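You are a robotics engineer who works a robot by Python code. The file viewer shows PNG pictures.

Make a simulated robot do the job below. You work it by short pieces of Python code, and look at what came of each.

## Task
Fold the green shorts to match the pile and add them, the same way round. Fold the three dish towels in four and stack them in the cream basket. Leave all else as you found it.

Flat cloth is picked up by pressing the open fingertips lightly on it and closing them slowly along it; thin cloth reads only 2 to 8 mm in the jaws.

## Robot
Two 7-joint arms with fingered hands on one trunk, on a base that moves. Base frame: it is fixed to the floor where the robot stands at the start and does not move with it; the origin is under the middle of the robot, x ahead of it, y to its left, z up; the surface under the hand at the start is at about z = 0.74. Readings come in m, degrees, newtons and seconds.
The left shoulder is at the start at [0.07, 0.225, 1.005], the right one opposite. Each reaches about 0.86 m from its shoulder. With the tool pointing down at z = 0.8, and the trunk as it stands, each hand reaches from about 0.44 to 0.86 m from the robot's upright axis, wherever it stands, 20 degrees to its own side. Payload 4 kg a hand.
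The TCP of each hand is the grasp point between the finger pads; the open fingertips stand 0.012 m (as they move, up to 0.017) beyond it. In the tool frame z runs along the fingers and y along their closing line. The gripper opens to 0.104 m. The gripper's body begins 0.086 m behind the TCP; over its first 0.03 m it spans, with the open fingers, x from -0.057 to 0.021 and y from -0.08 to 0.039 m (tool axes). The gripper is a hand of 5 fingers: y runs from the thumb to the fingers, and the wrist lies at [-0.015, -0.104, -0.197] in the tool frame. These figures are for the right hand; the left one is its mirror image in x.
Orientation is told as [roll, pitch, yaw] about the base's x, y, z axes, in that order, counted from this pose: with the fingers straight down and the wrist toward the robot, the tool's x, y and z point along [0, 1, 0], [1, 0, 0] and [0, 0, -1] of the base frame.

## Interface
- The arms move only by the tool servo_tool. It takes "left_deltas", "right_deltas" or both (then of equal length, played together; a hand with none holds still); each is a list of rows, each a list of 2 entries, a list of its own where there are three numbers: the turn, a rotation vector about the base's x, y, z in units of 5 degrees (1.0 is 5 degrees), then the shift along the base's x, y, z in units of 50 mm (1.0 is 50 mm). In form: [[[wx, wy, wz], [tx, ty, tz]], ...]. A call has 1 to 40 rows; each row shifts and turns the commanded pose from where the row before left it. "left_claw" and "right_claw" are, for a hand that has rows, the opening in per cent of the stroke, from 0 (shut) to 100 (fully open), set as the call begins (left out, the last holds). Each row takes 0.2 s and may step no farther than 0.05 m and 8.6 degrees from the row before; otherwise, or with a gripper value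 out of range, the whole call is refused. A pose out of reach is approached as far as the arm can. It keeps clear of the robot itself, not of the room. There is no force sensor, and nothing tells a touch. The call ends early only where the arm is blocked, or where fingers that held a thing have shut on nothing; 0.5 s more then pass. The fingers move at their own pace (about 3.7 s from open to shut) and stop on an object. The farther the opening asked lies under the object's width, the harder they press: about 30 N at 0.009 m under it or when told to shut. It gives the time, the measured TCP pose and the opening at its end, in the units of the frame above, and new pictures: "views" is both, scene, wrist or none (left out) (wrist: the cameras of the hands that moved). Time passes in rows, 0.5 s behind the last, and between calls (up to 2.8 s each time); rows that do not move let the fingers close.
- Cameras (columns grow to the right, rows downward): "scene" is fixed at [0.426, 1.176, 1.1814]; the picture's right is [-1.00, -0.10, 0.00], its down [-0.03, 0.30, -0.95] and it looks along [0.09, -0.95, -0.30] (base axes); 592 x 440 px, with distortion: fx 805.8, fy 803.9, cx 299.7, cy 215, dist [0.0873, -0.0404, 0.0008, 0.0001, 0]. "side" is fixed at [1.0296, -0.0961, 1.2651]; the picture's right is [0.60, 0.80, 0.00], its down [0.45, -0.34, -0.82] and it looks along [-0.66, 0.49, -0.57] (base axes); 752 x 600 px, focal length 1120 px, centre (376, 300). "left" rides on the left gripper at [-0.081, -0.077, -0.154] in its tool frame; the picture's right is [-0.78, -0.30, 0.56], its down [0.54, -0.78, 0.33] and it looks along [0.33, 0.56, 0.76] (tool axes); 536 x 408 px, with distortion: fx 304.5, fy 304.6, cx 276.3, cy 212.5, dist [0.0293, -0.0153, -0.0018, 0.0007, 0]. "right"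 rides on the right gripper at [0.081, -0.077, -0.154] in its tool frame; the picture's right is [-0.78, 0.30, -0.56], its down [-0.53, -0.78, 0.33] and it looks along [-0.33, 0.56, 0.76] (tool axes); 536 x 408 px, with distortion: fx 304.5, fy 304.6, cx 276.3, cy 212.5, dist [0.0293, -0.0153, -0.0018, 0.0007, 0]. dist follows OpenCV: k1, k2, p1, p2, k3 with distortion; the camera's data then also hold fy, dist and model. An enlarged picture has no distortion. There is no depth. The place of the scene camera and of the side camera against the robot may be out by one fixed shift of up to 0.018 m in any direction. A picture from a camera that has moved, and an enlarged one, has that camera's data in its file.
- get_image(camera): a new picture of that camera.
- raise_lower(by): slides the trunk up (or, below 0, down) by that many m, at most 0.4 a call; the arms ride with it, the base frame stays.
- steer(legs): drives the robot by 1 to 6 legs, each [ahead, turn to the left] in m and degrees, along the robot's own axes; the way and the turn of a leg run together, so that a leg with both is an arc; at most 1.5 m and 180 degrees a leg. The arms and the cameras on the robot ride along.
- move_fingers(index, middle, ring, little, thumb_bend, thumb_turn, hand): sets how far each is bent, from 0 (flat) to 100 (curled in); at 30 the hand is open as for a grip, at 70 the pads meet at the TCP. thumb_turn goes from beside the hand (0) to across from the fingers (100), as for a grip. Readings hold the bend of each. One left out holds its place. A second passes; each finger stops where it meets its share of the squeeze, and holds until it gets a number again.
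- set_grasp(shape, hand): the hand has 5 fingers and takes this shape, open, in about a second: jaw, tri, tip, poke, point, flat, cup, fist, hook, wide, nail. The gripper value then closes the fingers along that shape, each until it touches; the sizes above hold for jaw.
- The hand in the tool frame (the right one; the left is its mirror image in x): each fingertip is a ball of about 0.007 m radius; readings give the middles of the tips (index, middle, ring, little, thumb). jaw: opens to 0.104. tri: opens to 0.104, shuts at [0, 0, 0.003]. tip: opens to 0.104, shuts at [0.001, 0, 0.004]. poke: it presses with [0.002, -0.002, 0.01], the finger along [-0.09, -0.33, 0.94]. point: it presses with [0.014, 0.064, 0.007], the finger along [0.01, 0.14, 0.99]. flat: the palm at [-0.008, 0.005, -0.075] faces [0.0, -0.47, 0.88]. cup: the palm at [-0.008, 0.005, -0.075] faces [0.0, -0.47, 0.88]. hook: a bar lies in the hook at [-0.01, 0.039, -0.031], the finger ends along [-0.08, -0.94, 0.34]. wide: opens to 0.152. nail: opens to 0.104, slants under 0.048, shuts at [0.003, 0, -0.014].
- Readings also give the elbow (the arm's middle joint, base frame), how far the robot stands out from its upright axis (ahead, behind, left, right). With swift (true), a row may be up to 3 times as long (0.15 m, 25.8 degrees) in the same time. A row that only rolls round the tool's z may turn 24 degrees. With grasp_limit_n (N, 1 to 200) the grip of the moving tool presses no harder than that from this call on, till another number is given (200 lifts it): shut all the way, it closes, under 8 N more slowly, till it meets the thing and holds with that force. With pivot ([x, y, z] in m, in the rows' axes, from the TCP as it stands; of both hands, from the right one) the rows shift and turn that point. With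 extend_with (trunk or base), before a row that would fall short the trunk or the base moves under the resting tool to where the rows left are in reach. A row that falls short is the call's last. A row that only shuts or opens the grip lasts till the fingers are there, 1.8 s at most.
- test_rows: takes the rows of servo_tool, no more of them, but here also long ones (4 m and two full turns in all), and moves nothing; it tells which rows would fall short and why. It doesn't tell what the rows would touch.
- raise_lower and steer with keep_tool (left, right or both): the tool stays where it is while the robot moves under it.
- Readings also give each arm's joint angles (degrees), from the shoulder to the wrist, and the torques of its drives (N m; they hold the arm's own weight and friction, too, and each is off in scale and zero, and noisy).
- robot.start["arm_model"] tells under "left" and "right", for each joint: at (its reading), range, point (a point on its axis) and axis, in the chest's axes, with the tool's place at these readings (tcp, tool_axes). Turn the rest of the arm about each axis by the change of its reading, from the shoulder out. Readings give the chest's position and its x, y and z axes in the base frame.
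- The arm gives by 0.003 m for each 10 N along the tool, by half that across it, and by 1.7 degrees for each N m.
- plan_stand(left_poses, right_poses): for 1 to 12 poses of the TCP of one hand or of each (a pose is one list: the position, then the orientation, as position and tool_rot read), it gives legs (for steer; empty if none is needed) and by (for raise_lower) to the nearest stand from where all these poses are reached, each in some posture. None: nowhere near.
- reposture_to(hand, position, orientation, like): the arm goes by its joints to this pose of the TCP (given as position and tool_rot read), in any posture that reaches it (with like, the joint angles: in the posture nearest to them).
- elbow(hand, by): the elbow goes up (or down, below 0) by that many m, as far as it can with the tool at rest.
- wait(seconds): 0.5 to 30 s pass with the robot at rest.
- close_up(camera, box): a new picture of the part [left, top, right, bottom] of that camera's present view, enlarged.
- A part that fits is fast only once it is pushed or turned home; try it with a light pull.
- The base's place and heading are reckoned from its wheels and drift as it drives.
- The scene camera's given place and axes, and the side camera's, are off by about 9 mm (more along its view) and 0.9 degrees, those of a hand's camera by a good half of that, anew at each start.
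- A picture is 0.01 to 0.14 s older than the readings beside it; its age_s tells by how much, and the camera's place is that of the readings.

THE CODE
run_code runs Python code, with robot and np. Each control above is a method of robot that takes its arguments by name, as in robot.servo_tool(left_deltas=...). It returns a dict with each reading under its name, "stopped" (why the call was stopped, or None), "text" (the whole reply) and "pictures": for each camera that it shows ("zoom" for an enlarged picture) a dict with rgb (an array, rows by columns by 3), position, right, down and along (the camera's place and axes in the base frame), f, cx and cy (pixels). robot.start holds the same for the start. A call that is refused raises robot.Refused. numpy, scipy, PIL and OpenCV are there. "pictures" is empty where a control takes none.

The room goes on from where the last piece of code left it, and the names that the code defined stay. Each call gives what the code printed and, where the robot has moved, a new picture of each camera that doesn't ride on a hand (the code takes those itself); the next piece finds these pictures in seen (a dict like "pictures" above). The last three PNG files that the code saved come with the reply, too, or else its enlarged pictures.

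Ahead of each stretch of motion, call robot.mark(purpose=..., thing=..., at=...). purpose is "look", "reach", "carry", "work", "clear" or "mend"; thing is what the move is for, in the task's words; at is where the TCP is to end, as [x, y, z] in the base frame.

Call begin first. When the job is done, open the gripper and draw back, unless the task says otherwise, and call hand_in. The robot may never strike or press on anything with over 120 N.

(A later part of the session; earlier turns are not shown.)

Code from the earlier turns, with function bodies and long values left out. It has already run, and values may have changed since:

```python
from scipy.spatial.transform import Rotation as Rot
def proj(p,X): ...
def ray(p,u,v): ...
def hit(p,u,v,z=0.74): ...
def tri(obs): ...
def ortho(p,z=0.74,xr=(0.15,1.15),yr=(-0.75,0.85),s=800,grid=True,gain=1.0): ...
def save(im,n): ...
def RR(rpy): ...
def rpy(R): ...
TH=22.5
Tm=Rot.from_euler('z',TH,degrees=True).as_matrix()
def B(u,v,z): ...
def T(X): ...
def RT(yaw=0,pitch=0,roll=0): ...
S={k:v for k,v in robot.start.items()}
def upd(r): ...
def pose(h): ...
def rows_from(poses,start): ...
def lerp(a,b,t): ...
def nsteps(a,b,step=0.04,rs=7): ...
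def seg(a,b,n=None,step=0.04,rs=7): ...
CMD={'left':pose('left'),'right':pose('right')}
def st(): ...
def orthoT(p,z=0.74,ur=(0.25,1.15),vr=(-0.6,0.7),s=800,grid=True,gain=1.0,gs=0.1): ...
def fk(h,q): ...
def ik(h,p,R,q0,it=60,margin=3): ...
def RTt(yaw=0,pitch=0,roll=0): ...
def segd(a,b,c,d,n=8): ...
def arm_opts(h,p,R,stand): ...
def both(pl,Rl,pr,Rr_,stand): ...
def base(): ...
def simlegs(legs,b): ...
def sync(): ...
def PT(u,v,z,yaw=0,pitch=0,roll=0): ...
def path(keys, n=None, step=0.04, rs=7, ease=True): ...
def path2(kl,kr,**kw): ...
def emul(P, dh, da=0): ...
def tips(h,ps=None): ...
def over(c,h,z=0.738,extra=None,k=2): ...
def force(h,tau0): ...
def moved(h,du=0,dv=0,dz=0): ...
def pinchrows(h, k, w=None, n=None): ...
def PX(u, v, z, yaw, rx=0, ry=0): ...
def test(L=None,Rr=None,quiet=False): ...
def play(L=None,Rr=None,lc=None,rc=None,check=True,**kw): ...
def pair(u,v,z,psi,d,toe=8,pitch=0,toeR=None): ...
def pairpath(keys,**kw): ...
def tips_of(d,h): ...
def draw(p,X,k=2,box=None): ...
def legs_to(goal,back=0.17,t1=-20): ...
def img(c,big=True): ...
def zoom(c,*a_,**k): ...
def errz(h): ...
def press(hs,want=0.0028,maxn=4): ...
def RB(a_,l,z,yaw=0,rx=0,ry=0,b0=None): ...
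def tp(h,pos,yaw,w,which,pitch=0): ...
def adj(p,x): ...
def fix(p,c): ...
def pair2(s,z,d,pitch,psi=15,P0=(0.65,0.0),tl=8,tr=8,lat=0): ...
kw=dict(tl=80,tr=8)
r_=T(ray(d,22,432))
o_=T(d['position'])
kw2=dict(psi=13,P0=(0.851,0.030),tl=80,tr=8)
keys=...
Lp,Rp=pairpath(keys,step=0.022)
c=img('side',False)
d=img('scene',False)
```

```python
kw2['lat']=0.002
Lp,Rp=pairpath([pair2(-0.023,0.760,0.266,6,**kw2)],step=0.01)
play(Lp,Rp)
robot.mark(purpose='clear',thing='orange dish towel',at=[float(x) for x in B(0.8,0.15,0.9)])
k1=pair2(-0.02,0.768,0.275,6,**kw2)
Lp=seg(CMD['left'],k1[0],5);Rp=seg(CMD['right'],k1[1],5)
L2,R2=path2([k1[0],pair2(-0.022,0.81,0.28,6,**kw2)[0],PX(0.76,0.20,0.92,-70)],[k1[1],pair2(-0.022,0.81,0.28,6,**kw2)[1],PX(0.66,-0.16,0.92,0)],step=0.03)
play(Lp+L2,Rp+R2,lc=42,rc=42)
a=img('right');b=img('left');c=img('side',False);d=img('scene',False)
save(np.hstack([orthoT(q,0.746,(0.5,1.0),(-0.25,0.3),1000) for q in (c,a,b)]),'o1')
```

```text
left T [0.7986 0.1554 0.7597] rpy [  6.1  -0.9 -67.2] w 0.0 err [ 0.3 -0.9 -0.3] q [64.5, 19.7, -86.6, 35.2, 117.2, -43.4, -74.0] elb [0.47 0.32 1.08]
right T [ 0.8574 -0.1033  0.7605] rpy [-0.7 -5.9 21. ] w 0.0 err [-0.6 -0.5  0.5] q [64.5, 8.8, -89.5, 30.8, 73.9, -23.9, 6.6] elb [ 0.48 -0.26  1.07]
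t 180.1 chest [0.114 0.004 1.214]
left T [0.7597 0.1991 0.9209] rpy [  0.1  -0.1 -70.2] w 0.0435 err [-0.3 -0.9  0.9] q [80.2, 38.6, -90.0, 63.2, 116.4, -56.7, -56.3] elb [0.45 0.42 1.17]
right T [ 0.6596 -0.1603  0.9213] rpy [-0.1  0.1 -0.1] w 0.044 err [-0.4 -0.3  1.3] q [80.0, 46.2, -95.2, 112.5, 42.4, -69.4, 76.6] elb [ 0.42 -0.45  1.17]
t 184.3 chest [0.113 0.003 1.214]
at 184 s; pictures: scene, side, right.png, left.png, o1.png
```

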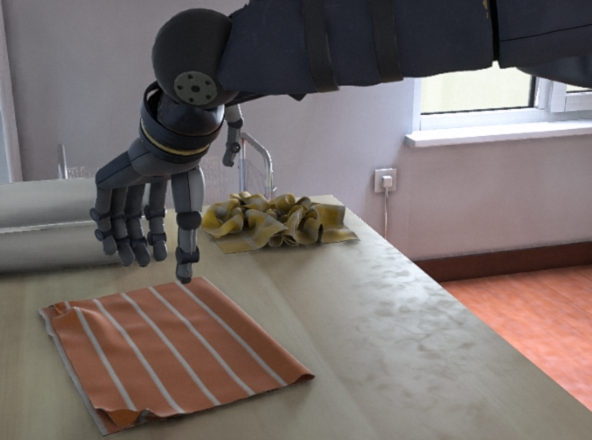

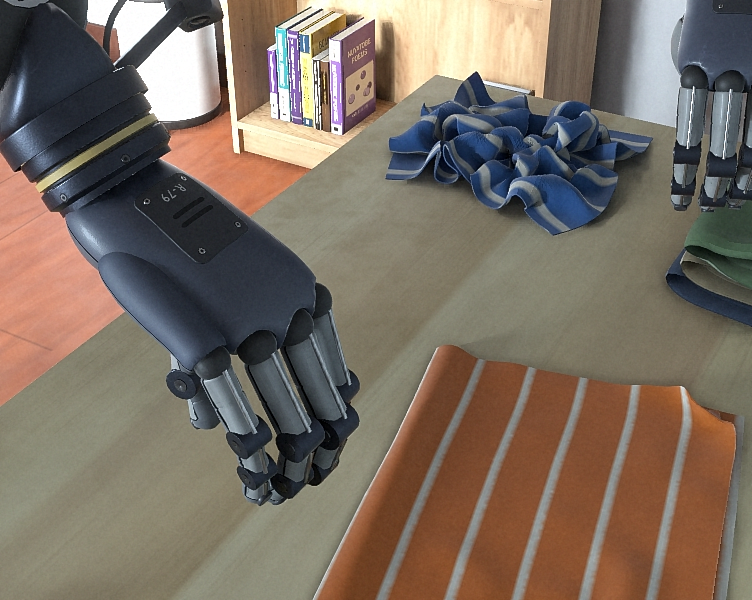

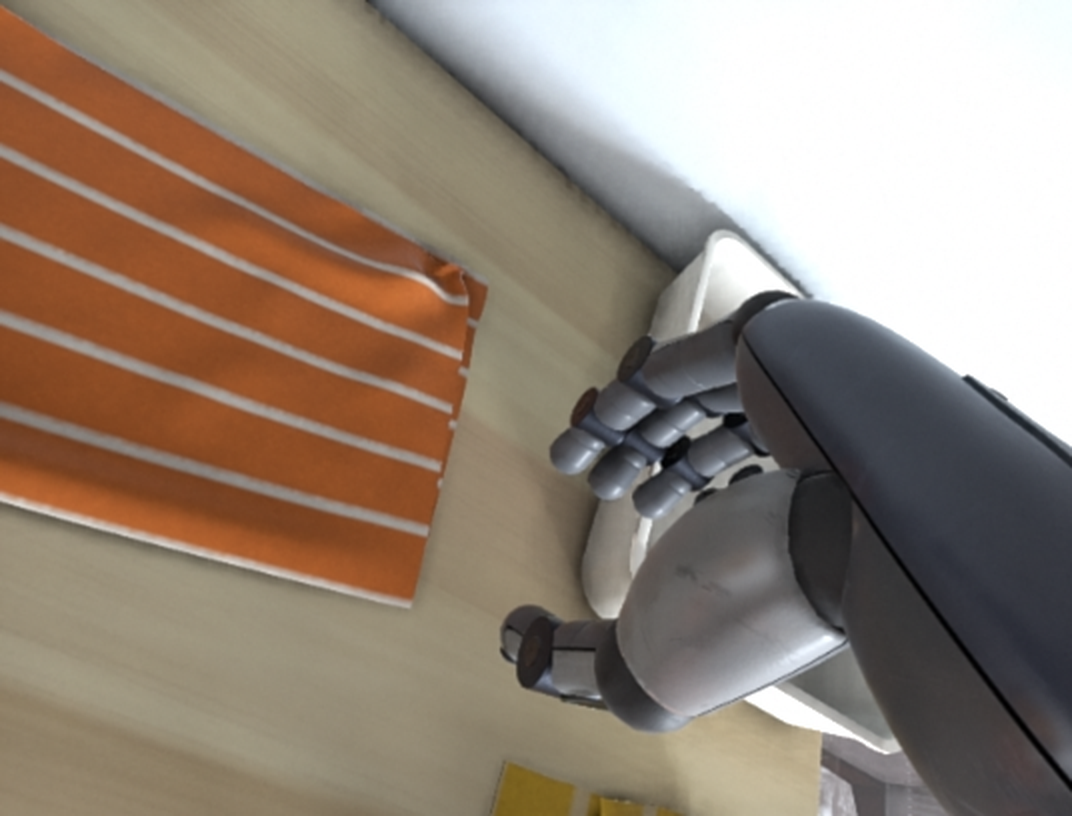

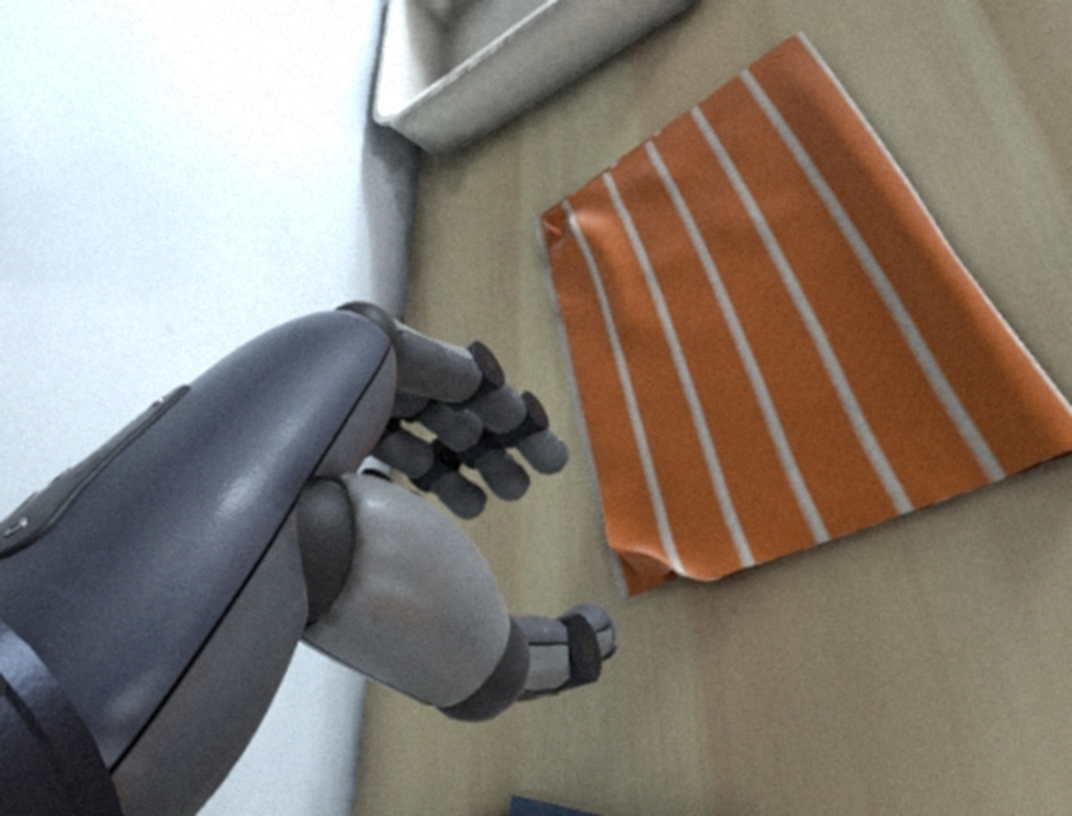

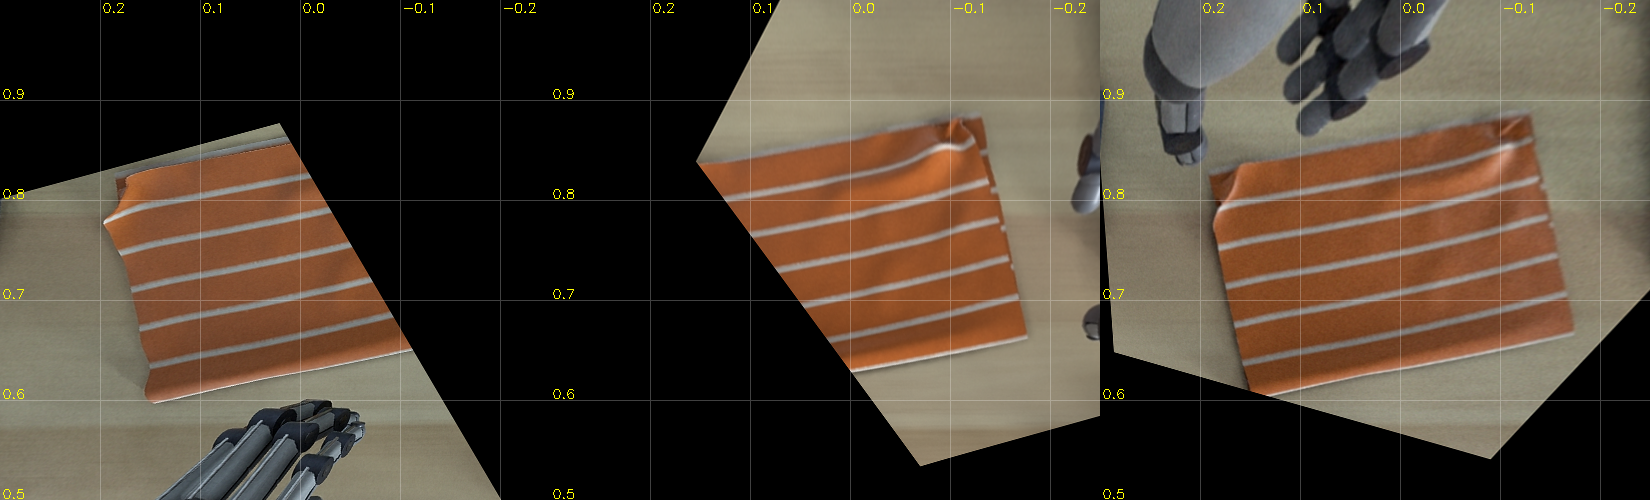

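```python
def toT(ps): return T(ps[0]),Tm.T@ps[1]
def feas(pp,stnd):
    l,r=toT(pp[0]),toT(pp[1]);return both(l[0],l[1],r[0],r[1],stnd)
g=pair(0.742,0.007,0.752,-79,0.19,10);g2=pair(0.742,0.007,0.98,-79,0.19,10,15)
for u,v in[(0.11,0),(0.16,-0.01),(0.2,-0.02),(0.2,0.03),(0.24,0.0),(0.24,-0.05)]:
    print(u,v,[(hd,round(feas(g,(u,v,hd,1.214)),2),round(feas(g2,(u,v,hd,1.214)),2)) for hd in(0,-10,-20,-30)])
e1=pair(0.87,-0.475,0.93,-90,0.19,10,10);e2=pair(0.87,-0.335,0.77,-90,0.19,10,15)
for u,v in[(0.275,-0.13),(0.29,-0.15),(0.3,-0.1),(0.3,-0.05)]:
    print(u,v,[(hd,round(feas(e1,(u,v,hd,1.214)),2),round(feas(e2,(u,v,hd,1.214)),2)) for hd in(-25,-35,-45)])
```

```text
0.11 0 [(0, -1, -1), (-10, -1, -1), (-20, -1, -1), (-30, -1, -1)]
0.16 -0.01 [(0, -1, np.float64(0.14)), (-10, -1, -1), (-20, -1, -1), (-30, -1, -1)]
0.2 -0.02 [(0, -1, -1), (-10, np.float64(0.19), -1), (-20, -1, -1), (-30, -1, -1)]
0.2 0.03 [(0, -1, np.float64(0.19)), (-10, np.float64(0.19), -1), (-20, -1, -1), (-30, -1, -1)]
0.24 0.0 [(0, np.float64(0.19), np.float64(0.19)), (-10, np.float64(0.19), -1), (-20, -1, -1), (-30, -1, -1)]
0.24 -0.05 [(0, np.float64(0.19), -1), (-10, -1, -1), (-20, -1, -1), (-30, -1, -1)]
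0.275 -0.13 [(-25, -1, -1), (-35, -1, -1), (-45, -1, -1)]
0.29 -0.15 [(-25, -1, -1), (-35, np.float64(0.18), -1), (-45, -1, -1)]
0.3 -0.1 [(-25, -1, -1), (-35, -1, -1), (-45, np.float64(0.19), -1)]
0.3 -0.05 [(-25, -1, -1), (-35, -1, -1), (-45, -1, -1)]
at 184 s; pictures: none, as the robot has not moved
```

```python
def mid(u,v,z,psi,d,tl=15,tr=0,pl=0,pr=0,rflip=True,toeL=0,toeR=0):
    # psi: heading of the fold line (near -> far); left hand at the far end. pl/pr: fingertips swing to the right
    Rz=Rot.from_euler('z',psi,degrees=True).as_matrix();e=Rz[:,0]
    def o(yaw,tilt,pit): return Tm@Rz@Rot.from_euler('x',-pit,degrees=True).as_matrix()@Rot.from_euler('y',-tilt,degrees=True).as_matrix()@RTt(yaw)
    c=np.array([u,v,z])
    return [(Tm@(c+e*d/2),o(-90+toeL,tl,pl)),(Tm@(c-e*d/2),o((90 if rflip else -90)+toeR,tr,pr))]
for flip,tr in((True,0),(True,15),(False,0)):
  kwm=dict(rflip=flip,tr=tr,toeL=0 if flip else -8,toeR=0 if flip else 10)
  print('flip',flip,tr)
  g=mid(0.742,0.007,0.752,11,0.19,**kwm);g2=mid(0.742,0.007,0.98,11,0.19,**kwm)
  for u,v in[(0.11,0),(0.16,-0.03),(0.2,-0.06),(0.24,-0.03)]:
    print('  ',u,v,[(hd,int(100*feas(g,(u,v,hd,1.214))),int(100*feas(g2,(u,v,hd,1.214)))) for hd in(0,-10,-20,-30)])
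  e1=mid(0.87,-0.475,0.93,0,0.19,**kwm);e2=mid(0.87,-0.335,0.77,0,0.19,**kwm)
  for u,v in[(0.275,-0.13),(0.3,-0.15),(0.3,-0.1)]:
    print('  ',u,v,[(hd,int(100*feas(e1,(u,v,hd,1.214))),int(100*feas(e2,(u,v,hd,1.214)))) for hd in(-15,-25,-35,-45)])
```

```text
flip True 0
   0.11 0 [(0, -100, 18), (-10, 18, 18), (-20, -100, 18), (-30, -100, -100)]
   0.16 -0.03 [(0, 18, 18), (-10, 18, 18), (-20, 18, 18), (-30, -100, -100)]
   0.2 -0.06 [(0, 18, 18), (-10, 18, 18), (-20, 18, 18), (-30, -100, -100)]
   0.24 -0.03 [(0, 18, 18), (-10, 18, 18), (-20, 18, 18), (-30, 18, 18)]
   0.275 -0.13 [(-15, -100, -100), (-25, -100, 18), (-35, 18, -100), (-45, -100, -100)]
   0.3 -0.15 [(-15, -100, 18), (-25, 18, 18), (-35, 18, 18), (-45, -100, -100)]
   0.3 -0.1 [(-15, -100, -100), (-25, -100, 18), (-35, 18, 18), (-45, -100, -100)]
flip True 15
   0.11 0 [(0, -100, 18), (-10, 18, 18), (-20, 18, 18), (-30, -100, 18)]
   0.16 -0.03 [(0, 18, 18), (-10, 18, 18), (-20, 18, 18), (-30, -100, 18)]
   0.2 -0.06 [(0, 18, 18), (-10, 18, 18), (-20, 18, 18), (-30, 18, 18)]
   0.24 -0.03 [(0, 18, 18), (-10, 18, 18), (-20, 18, 18), (-30, 18, 18)]
   0.275 -0.13 [(-15, -100, -100), (-25, -100, 18), (-35, 18, 18), (-45, 18, -100)]
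   0.3 -0.15 [(-15, -100, 18), (-25, 18, 18), (-35, 18, 18), (-45, 18, 18)]
   0.3 -0.1 [(-15, -100, -100), (-25, -100, 18), (-35, 18, 18), (-45, 18, 18)]
flip False 0
   0.11 0 [(0, -100, 11), (-10, -100, 14), (-20, -100, -100), (-30, -100, -100)]
   0.16 -0.03 [(0, 13, 14), (-10, -100, -100), (-20, -100, -100), (-30, -100, -100)]
   0.2 -0.06 [(0, 16, 16), (-10, -100, -100), (-20, -100, -100), (-30, -100, -100)]
   0.24 -0.03 [(0, 18, 17), (-10, 18, 18), (-20, -100, -100), (-30, -100, -100)]
   0.275 -0.13 [(-15, -100, -100), (-25, -100, 14), (-35, 16, -100), (-45, 17, -100)]
   0.3 -0.15 [(-15, -100, -100), (-25, 15, 17), (-35, 17, -100), (-45, 18, -100)]
   0.3 -0.1 [(-15, -100, -100), (-25, -100, 16), (-35, 17, 18), (-45, 18, -100)]
at 184 s; pictures: none, as the robot has not moved
```

```python
g=mid(0.742,0.007,0.79,11,0.19,15,15);g0=mid(0.742,0.007,0.75,11,0.19,15,15)
robot.mark(purpose='reach',thing='orange dish towel',at=[float(x) for x in g0[0][0]])
r=upd(robot.steer(legs=[[0.04,-18]]));sync();print(base())
Lp,Rp=path2([CMD['left'],(g[0][0]+B(0,0.02,0.06),g[0][1]),g[0]],[CMD['right'],PX(0.63,-0.10,0.87,60,0,-8),g[1]],step=0.03)
test(Lp+[g0[0]],Rp+[g0[1]])
play(Lp,Rp,lc=36,rc=36)
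a=img('right');b=img('left');over('right','right',0.745);over('left','left',0.745)
save(np.hstack([orthoT(q,0.746,(0.55,0.95),(-0.22,0.23),1500) for q in (a,b)]),'o1')
```

```text
(np.float64(0.1562795421307016), np.float64(-0.0010884444948013358), -18.7)
every row is in reach
left T [0.8353 0.0266 0.7911] rpy [ 14.9  -0.2 -78.9] w 0.0375 err [-0.   1.5  1.1] q [68.1, 44.4, -96.0, 71.4, 97.9, -26.9, -47.8] elb [0.58 0.32 1.12]
right T [ 0.6489 -0.0107  0.7905] rpy [-14.8   0.  101.1] w 0.0373 err [0.1 0.4 0.5] q [70.0, 3.2, -103.4, 68.9, 106.4, -38.7, -73.1] elb [ 0.44 -0.34  1.1 ]
t 191.2 chest [ 0.153 -0.003  1.214]
at 191 s; pictures: scene, side, right_o.png, left_o.png, o1.png
```

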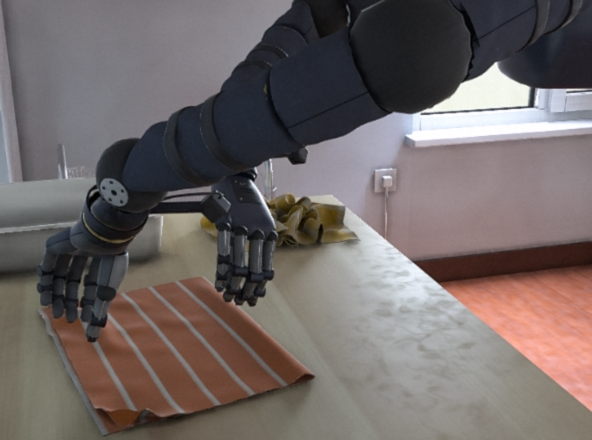

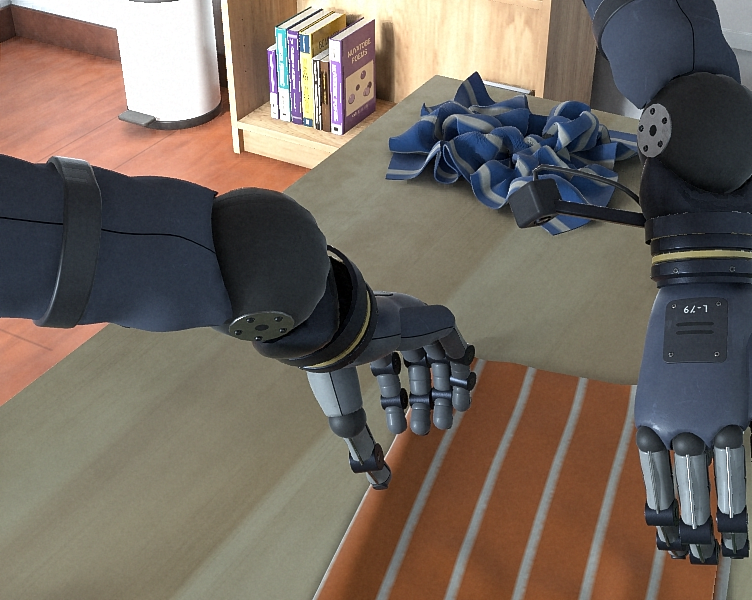

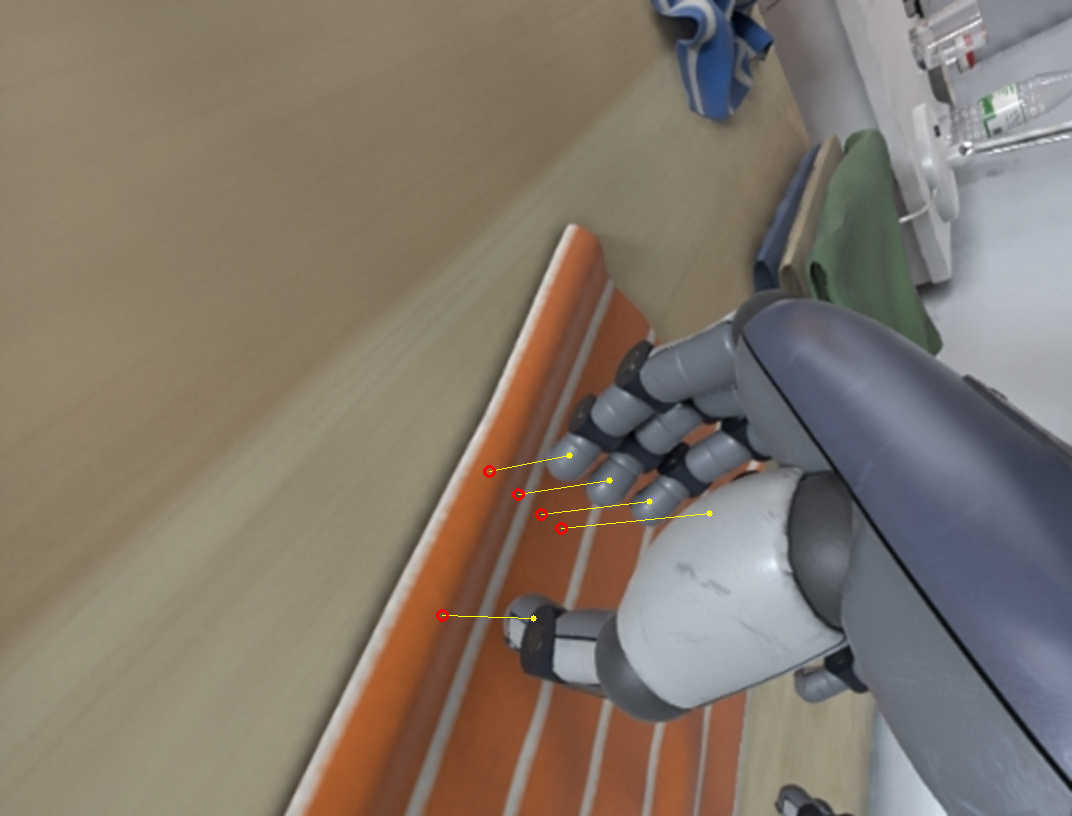

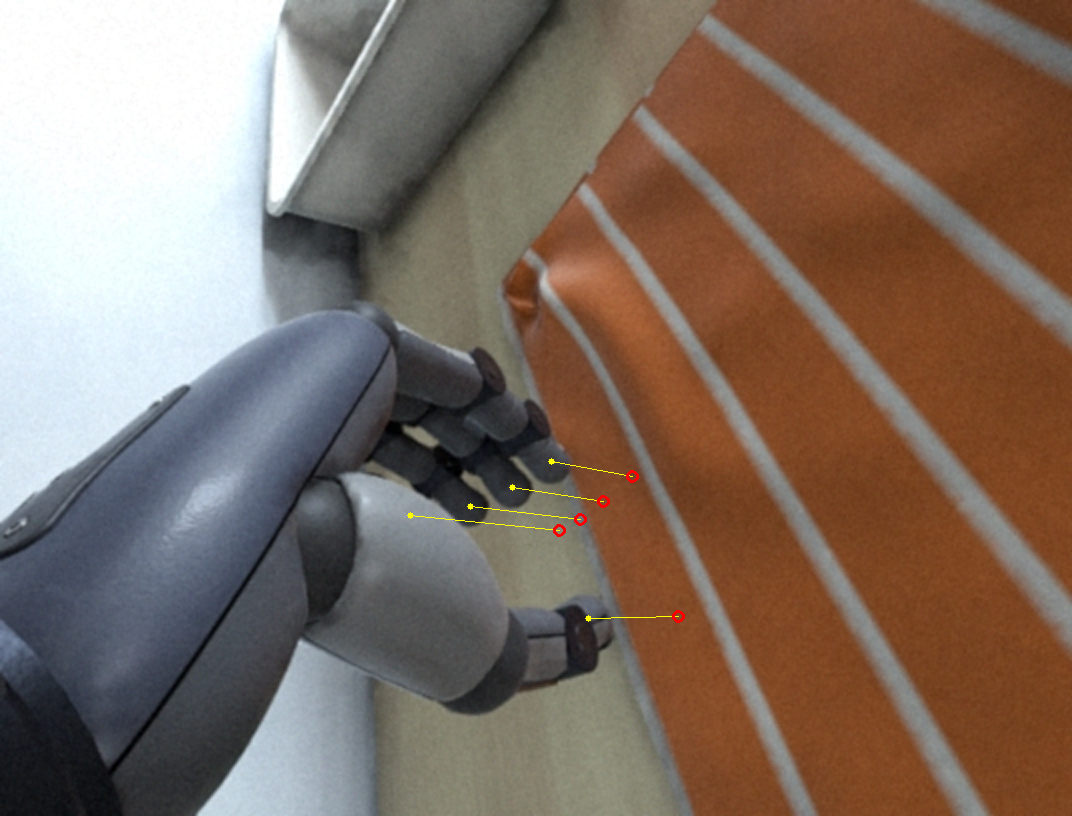

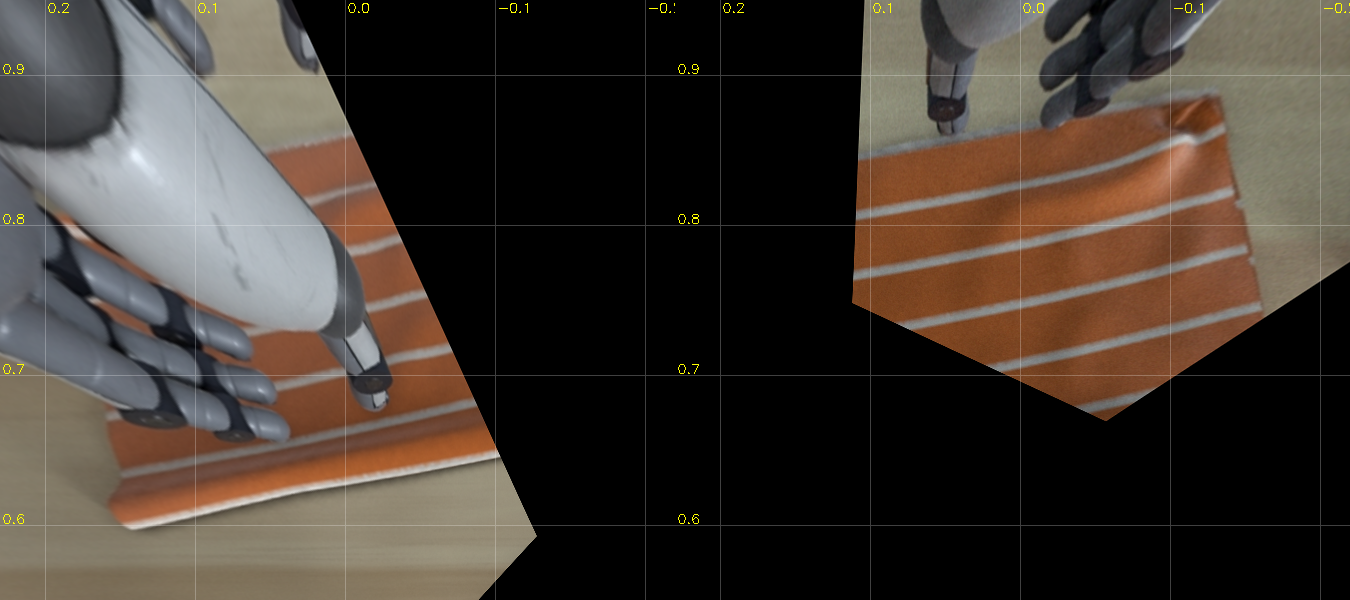

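```python
g1=mid(0.7435,0.005,0.768,11,0.19,15,15);g0=mid(0.7435,0.005,0.7525,11,0.19,15,15)
Lp,Rp=pairpath([g1,g0],step=0.011);play(Lp,Rp)
press(['left','right'])
play([CMD['left']]*9,[CMD['right']]*9,lc=0,rc=0,grasp_limit_n=15)
robot.mark(purpose='work',thing='orange dish towel',at=[float(x) for x in B(0.83,0.0,0.99)])
Lp,Rp=pairpath([mid(0.7435,0.005,0.82,11,0.191,15,15)],step=0.018);play(Lp,Rp)
a=img('right');b=img('left')
```

```text
left T [0.8369 0.0235 0.7559] rpy [ 15.   -0.5 -78.9] w 0.0375 err [0.2 0.4 3.4] q [64.2, 40.9, -95.4, 65.1, 102.8, -24.4, -55.0] elb [0.58 0.3  1.1 ]
right T [ 0.6503 -0.0127  0.7547] rpy [-1.490e+01 -1.000e-01  1.012e+02] w 0.0373 err [0.1 0.4 2.2] q [65.8, 1.4, -103.7, 62.6, 108.5, -38.0, -79.6] elb [ 0.43 -0.32  1.07]
t 192.4 chest [ 0.152 -0.003  1.214]
left T [0.8372 0.0239 0.7556] rpy [ 15.1  -0.4 -78.9] w 0.0 err [0.4 0.7 3.1] q [64.3, 40.9, -95.4, 65.1, 102.7, -24.4, -54.8] elb [0.58 0.3  1.1 ]
right T [ 0.6499 -0.0127  0.7545] rpy [-14.9   0.  101.1] w 0.0 err [-0.3  0.4  2. ] q [65.9, 1.4, -103.8, 62.8, 108.3, -37.8, -79.3] elb [ 0.44 -0.32  1.07]
t 196.1 chest [ 0.152 -0.003  1.214]
left T [0.8372 0.0237 0.8208] rpy [ 14.9  -0.2 -78.9] w 0.0 err [-0.   0.5  0.8] q [71.9, 45.8, -96.9, 74.6, 96.5, -29.1, -44.1] elb [0.58 0.33 1.14]
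right T [ 0.6504 -0.0132  0.8205] rpy [-14.9   0.  101.1] w 0.0 err [0.6 0.  0.5] q [74.1, 4.4, -103.9, 72.7, 107.6, -39.2, -70.1] elb [ 0.45 -0.35  1.12]
t 197.6 chest [ 0.153 -0.003  1.214]
at 198 s; pictures: scene, side, right.png, left.png
```

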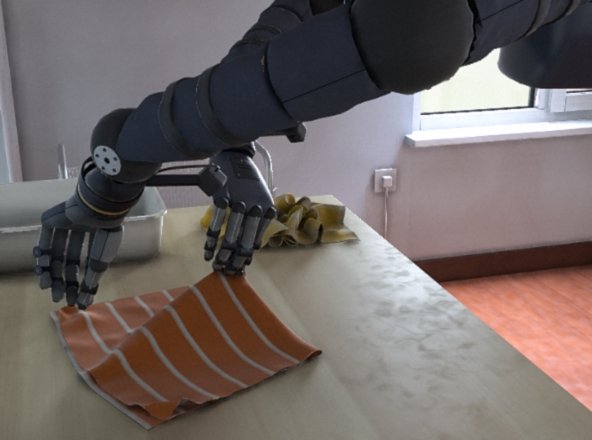

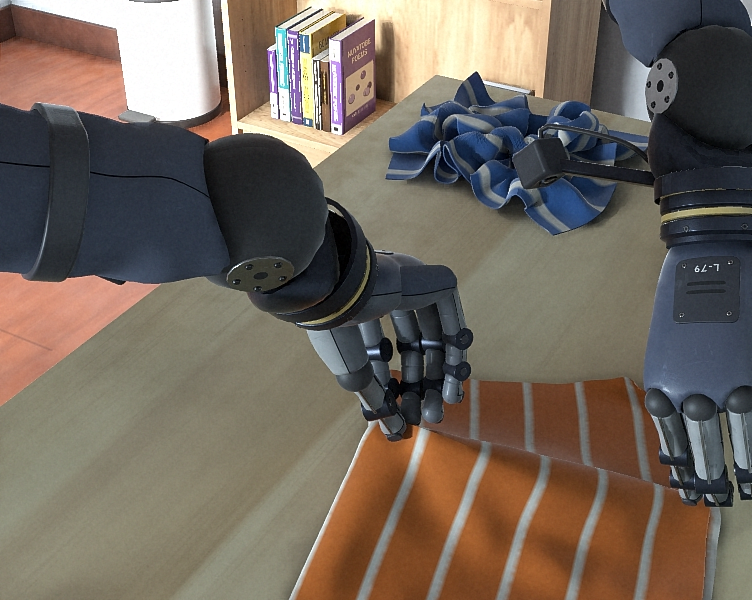

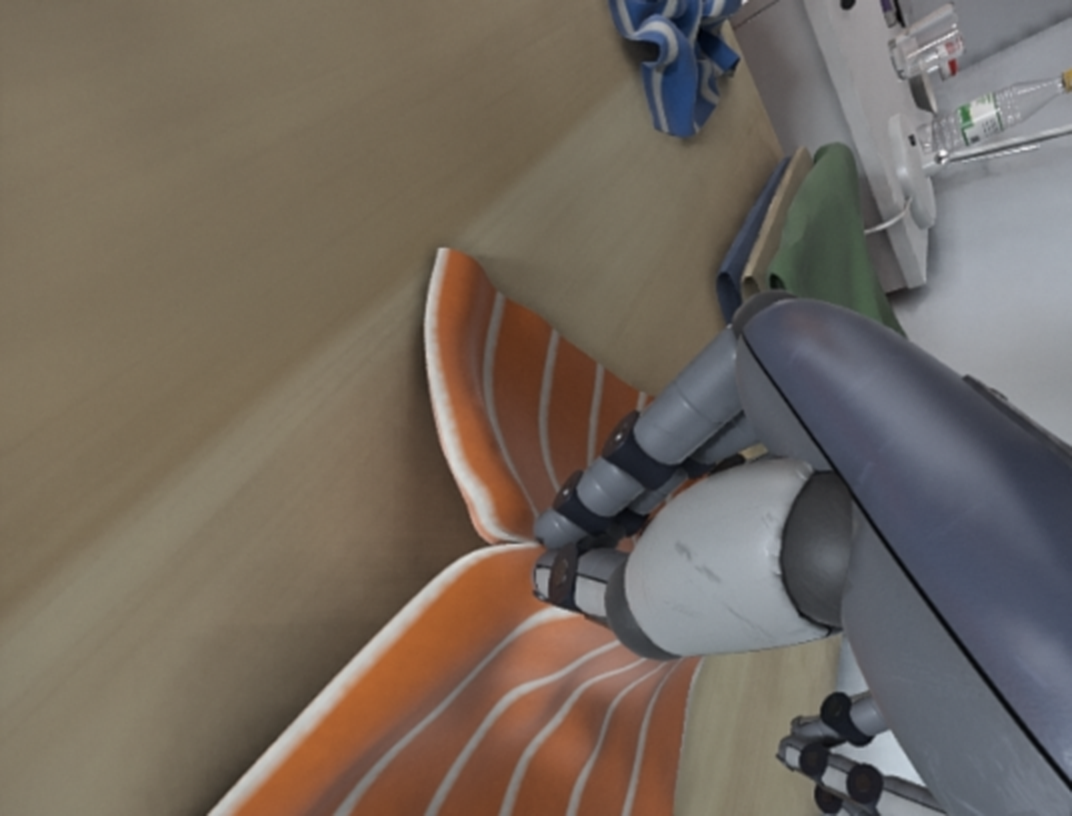

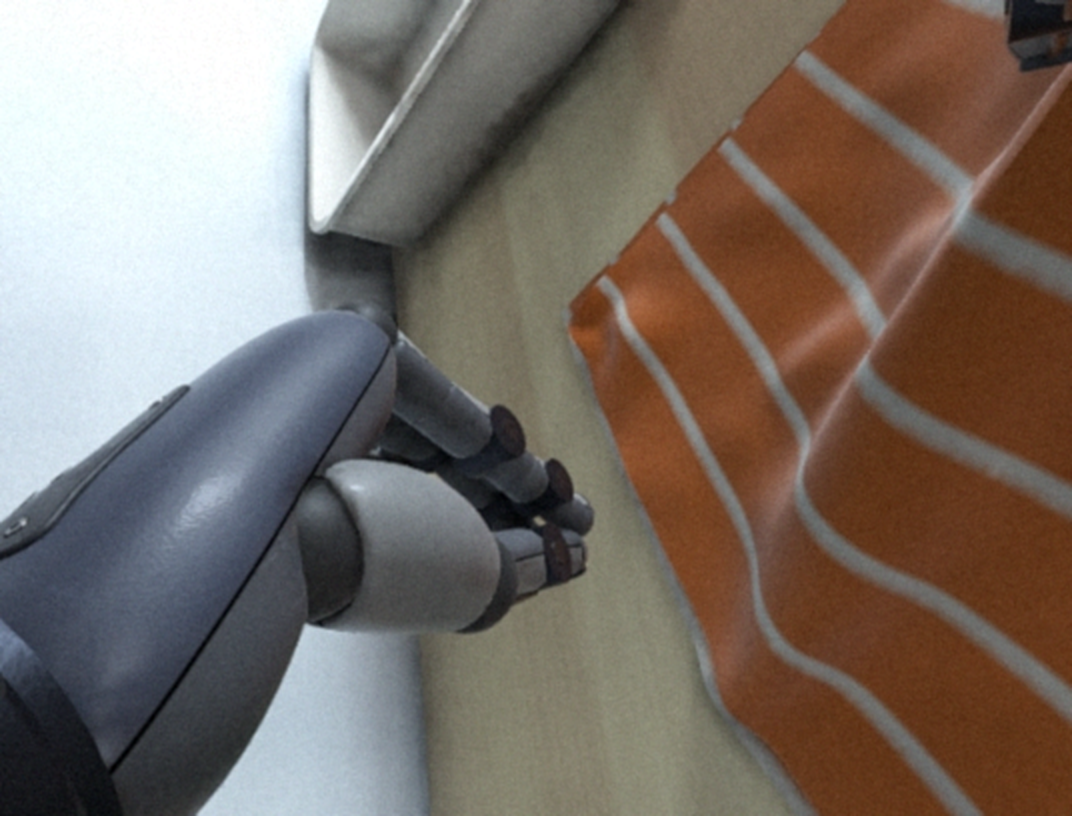

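```python
robot.mark(purpose='mend',thing='orange dish towel',at=[float(x) for x in B(0.83,0.024,0.752)])
g=mid(0.7435,0.005,0.764,11,0.19,15,15)
Rp=path([CMD['right'],g[1]],step=0.009)
play([CMD['left']],Rp,lc=42)
a=img('right');b=img('left');c=img('side',False);d=img('scene',False)
save(np.hstack([orthoT(q,0.746,(0.55,0.95),(-0.22,0.23),1200) for q in (b,d,c)]),'o1')
```

```text
left T [0.8373 0.024  0.8206] rpy [ 14.9  -0.2 -78.9] w 0.0416 err [0.1 0.8 0.6] q [72.0, 45.8, -96.9, 74.6, 96.5, -29.1, -44.1] elb [0.58 0.33 1.14]
right T [ 0.65   -0.0126  0.7653] rpy [-14.8  -0.  101.2] w 0.0 err [-0.3  0.5  1.3] q [67.6, 2.0, -104.2, 65.0, 108.3, -37.8, -77.4] elb [ 0.44 -0.33  1.08]
t 200.8 chest [ 0.153 -0.003  1.213]
at 201 s; pictures: scene, side, right.png, left.png, o1.png
```

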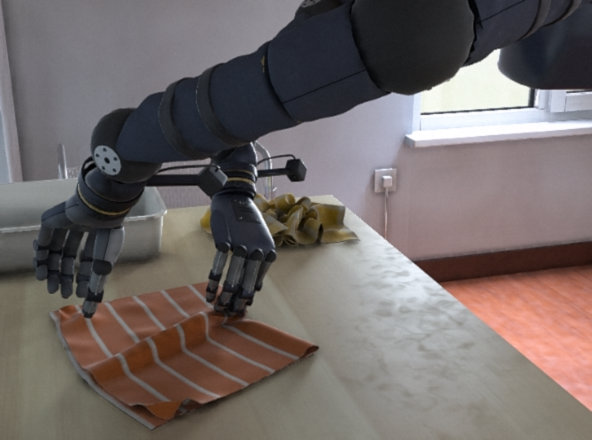

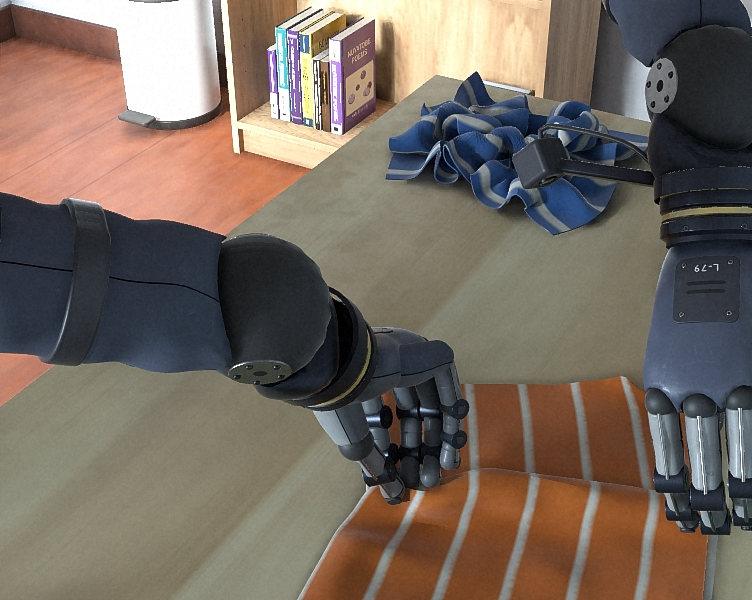

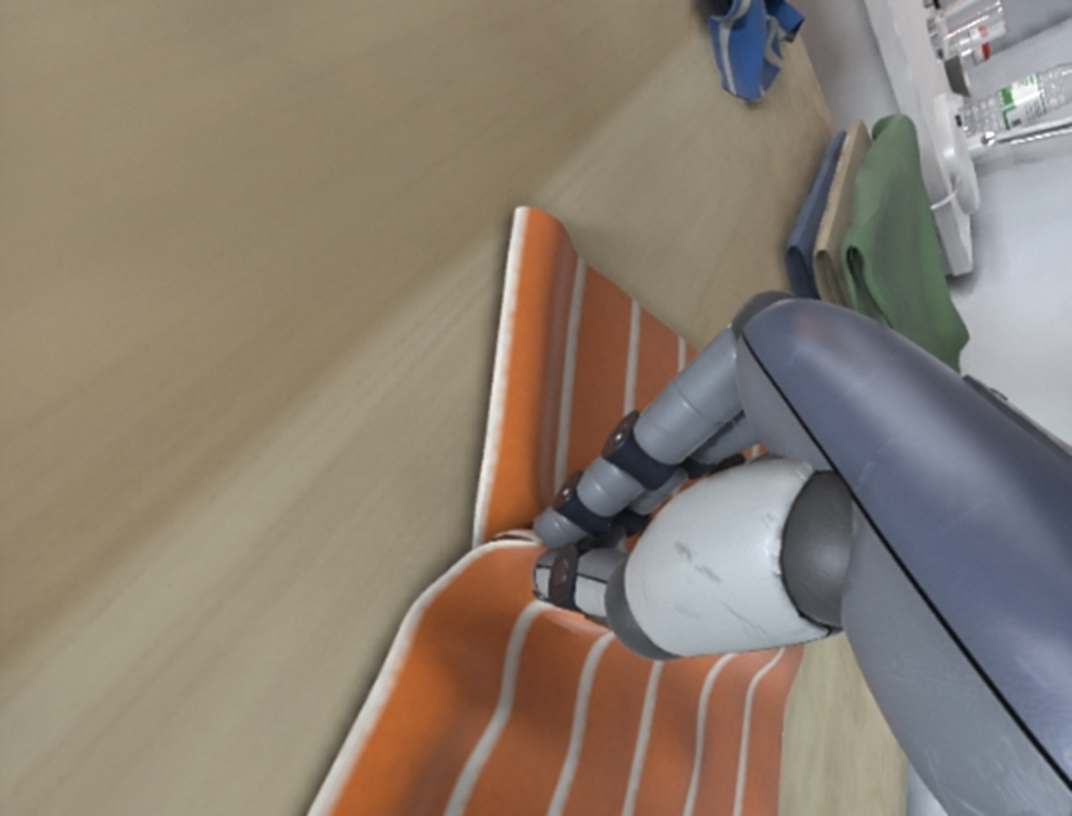

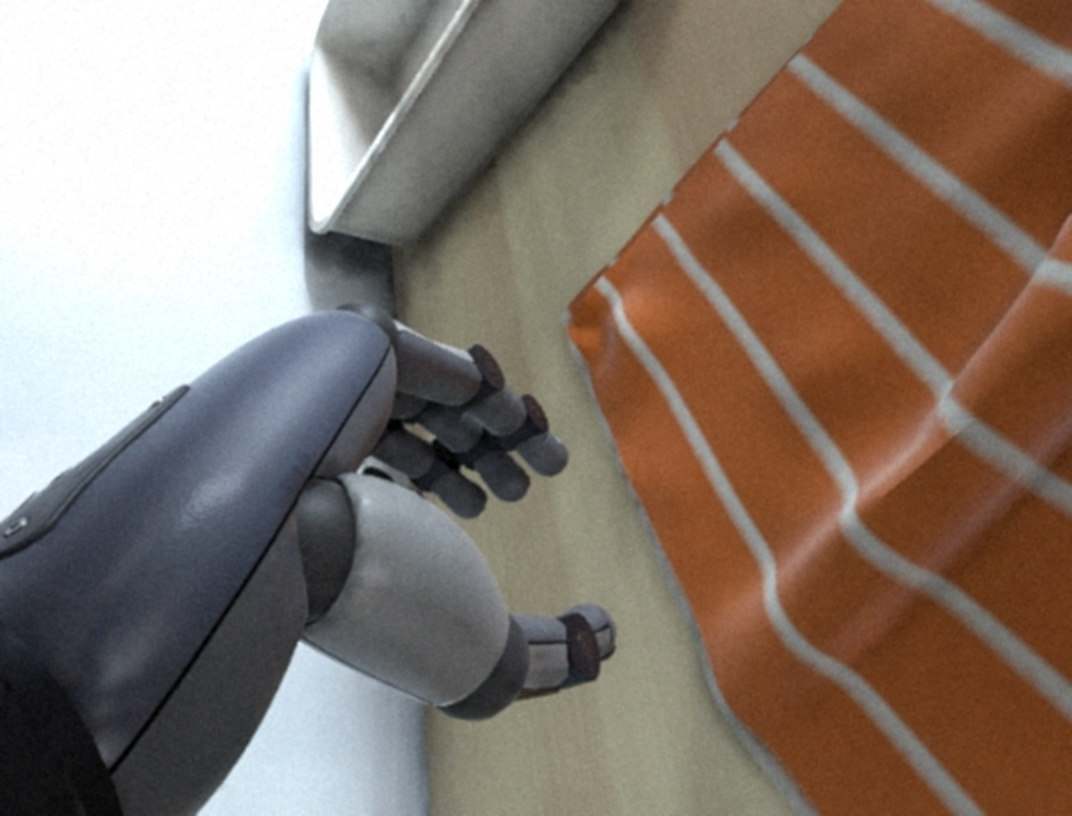

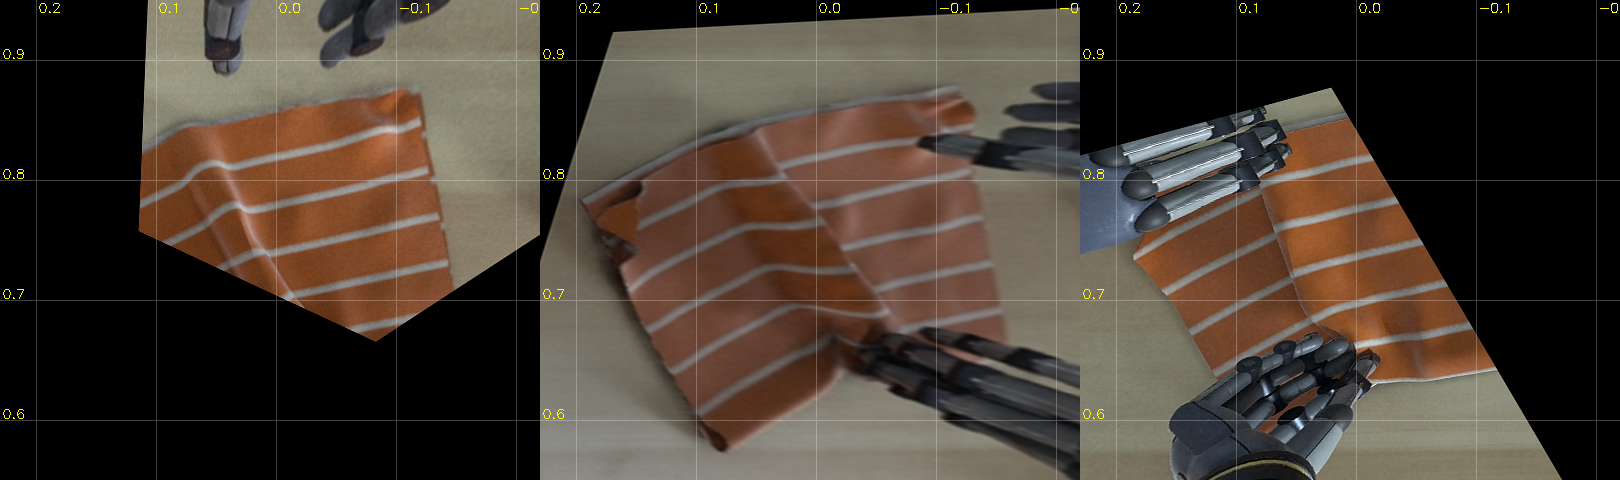

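```python
def level(h,ps,bias=0.0):
    # turn about the tool's x so that the thumb tip stands as low as the lowest of index and middle
    t=np.array(S[h+'_fingertips']);p,R=ps
    for i in range(3):
        z=(t@R.T)[:,2];k=int(np.argmin(z[:2]));dz=z[4]-z[k]+bias
        ax=np.cross(R[:,1],[0,0,1.]);ax/=np.linalg.norm(ax)
        R=Rot.from_rotvec(ax*dz/(t[k,1]-t[4,1])).as_matrix()@R
    return p,R
g=level('left',PX(0.828,0.038,0.7515,-76,0,-10));print((np.array(S['left_fingertips'])@g[1].T)[:,2].round(4),rpy(g[1])-[0,0,TH])
play(L=path([CMD['left'],(g[0]+[0,0,0.022],g[1]),g],step=0.014))
press(['left'],want=0.0035)
play(L=[CMD['left']]*9,lc=0)
b=img('left');print(S['left_bend'])
```

```text
[-0.003  -0.0012  0.0053  0.0201 -0.003 ] [  9.7086945   -2.03381315 -76.20450711]
left T [0.8277 0.0381 0.7556] rpy [  9.9  -1.9 -76.1] w 0.0424 err [-0.3  0.1  4.1] q [61.9, 43.0, -91.5, 65.0, 108.0, -27.6, -57.2] elb [0.57 0.32 1.09]
right T [ 0.6494 -0.013   0.7657] rpy [-14.9   0.  101.2] w 0.0 err [-0.9  0.1  1.7] q [67.4, 2.0, -104.2, 64.8, 108.3, -37.8, -77.6] elb [ 0.44 -0.33  1.08]
t 202.5 chest [ 0.151 -0.003  1.214]
left T [0.8284 0.0374 0.7562] rpy [ 10.   -2.2 -76.2] w 0.0 err [ 0.4 -0.6  4.7] q [61.8, 43.1, -91.2, 65.0, 108.3, -27.5, -57.7] elb [0.57 0.32 1.09]
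right T [ 0.6496 -0.0132  0.7656] rpy [-14.9   0.  101.1] w 0.0 err [-0.6 -0.1  1.6] q [67.4, 2.0, -104.1, 64.7, 108.3, -37.9, -77.6] elb [ 0.44 -0.33  1.08]
t 206.4 chest [ 0.152 -0.003  1.214]
[70.0, 70.0, 72.0, 72.0, 67.0, 100.0]
at 206 s; pictures: scene, side, left.png
```

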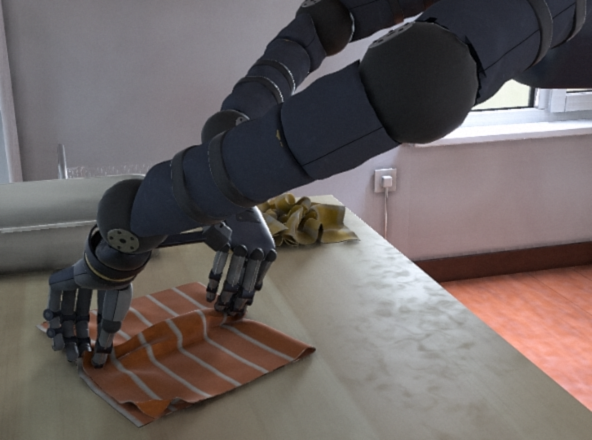

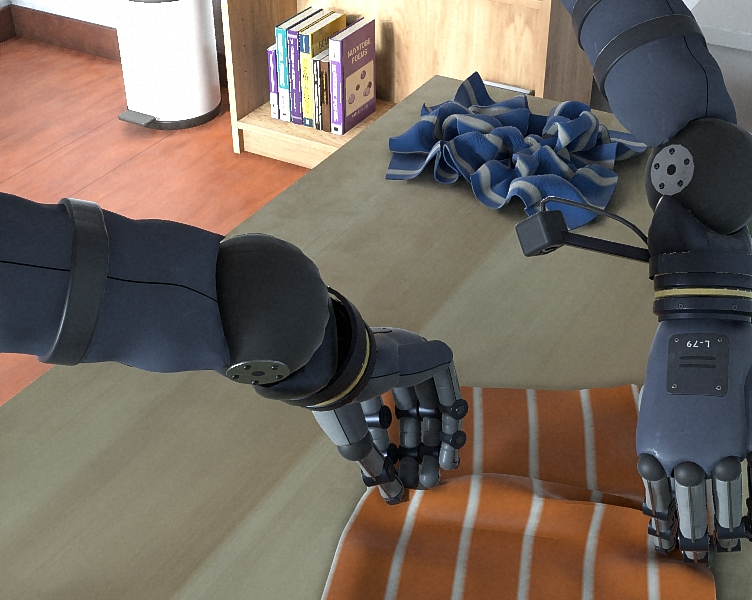

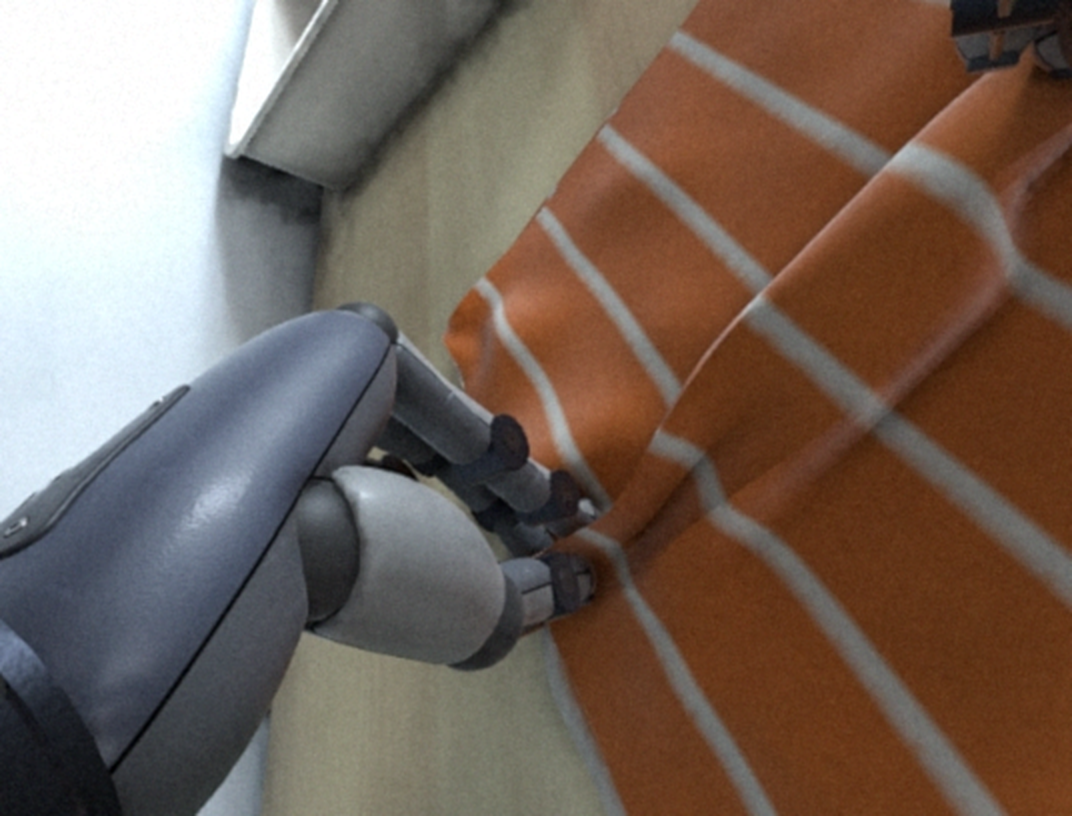

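```python
st()
print(base())
```

```text
left T [0.8284 0.0374 0.7562] rpy [ 10.   -2.2 -76.2] w 0.0 err [ 0.4 -0.6  4.7] q [61.8, 43.1, -91.2, 65.0, 108.3, -27.5, -57.7] elb [0.57 0.32 1.09]
right T [ 0.6496 -0.0132  0.7656] rpy [-14.9   0.  101.1] w 0.0 err [-0.6 -0.1  1.6] q [67.4, 2.0, -104.1, 64.7, 108.3, -37.9, -77.6] elb [ 0.44 -0.33  1.08]
t 206.4 chest [ 0.152 -0.003  1.214]
(np.float64(0.15637193008395273), np.float64(-0.0011267128380378455), -18.7)
at 206 s; pictures: none, as the robot has not moved
```

```python
img('side');img('scene');img('left')
```

```text
at 206 s; pictures: side.png, scene.png, left.png
```

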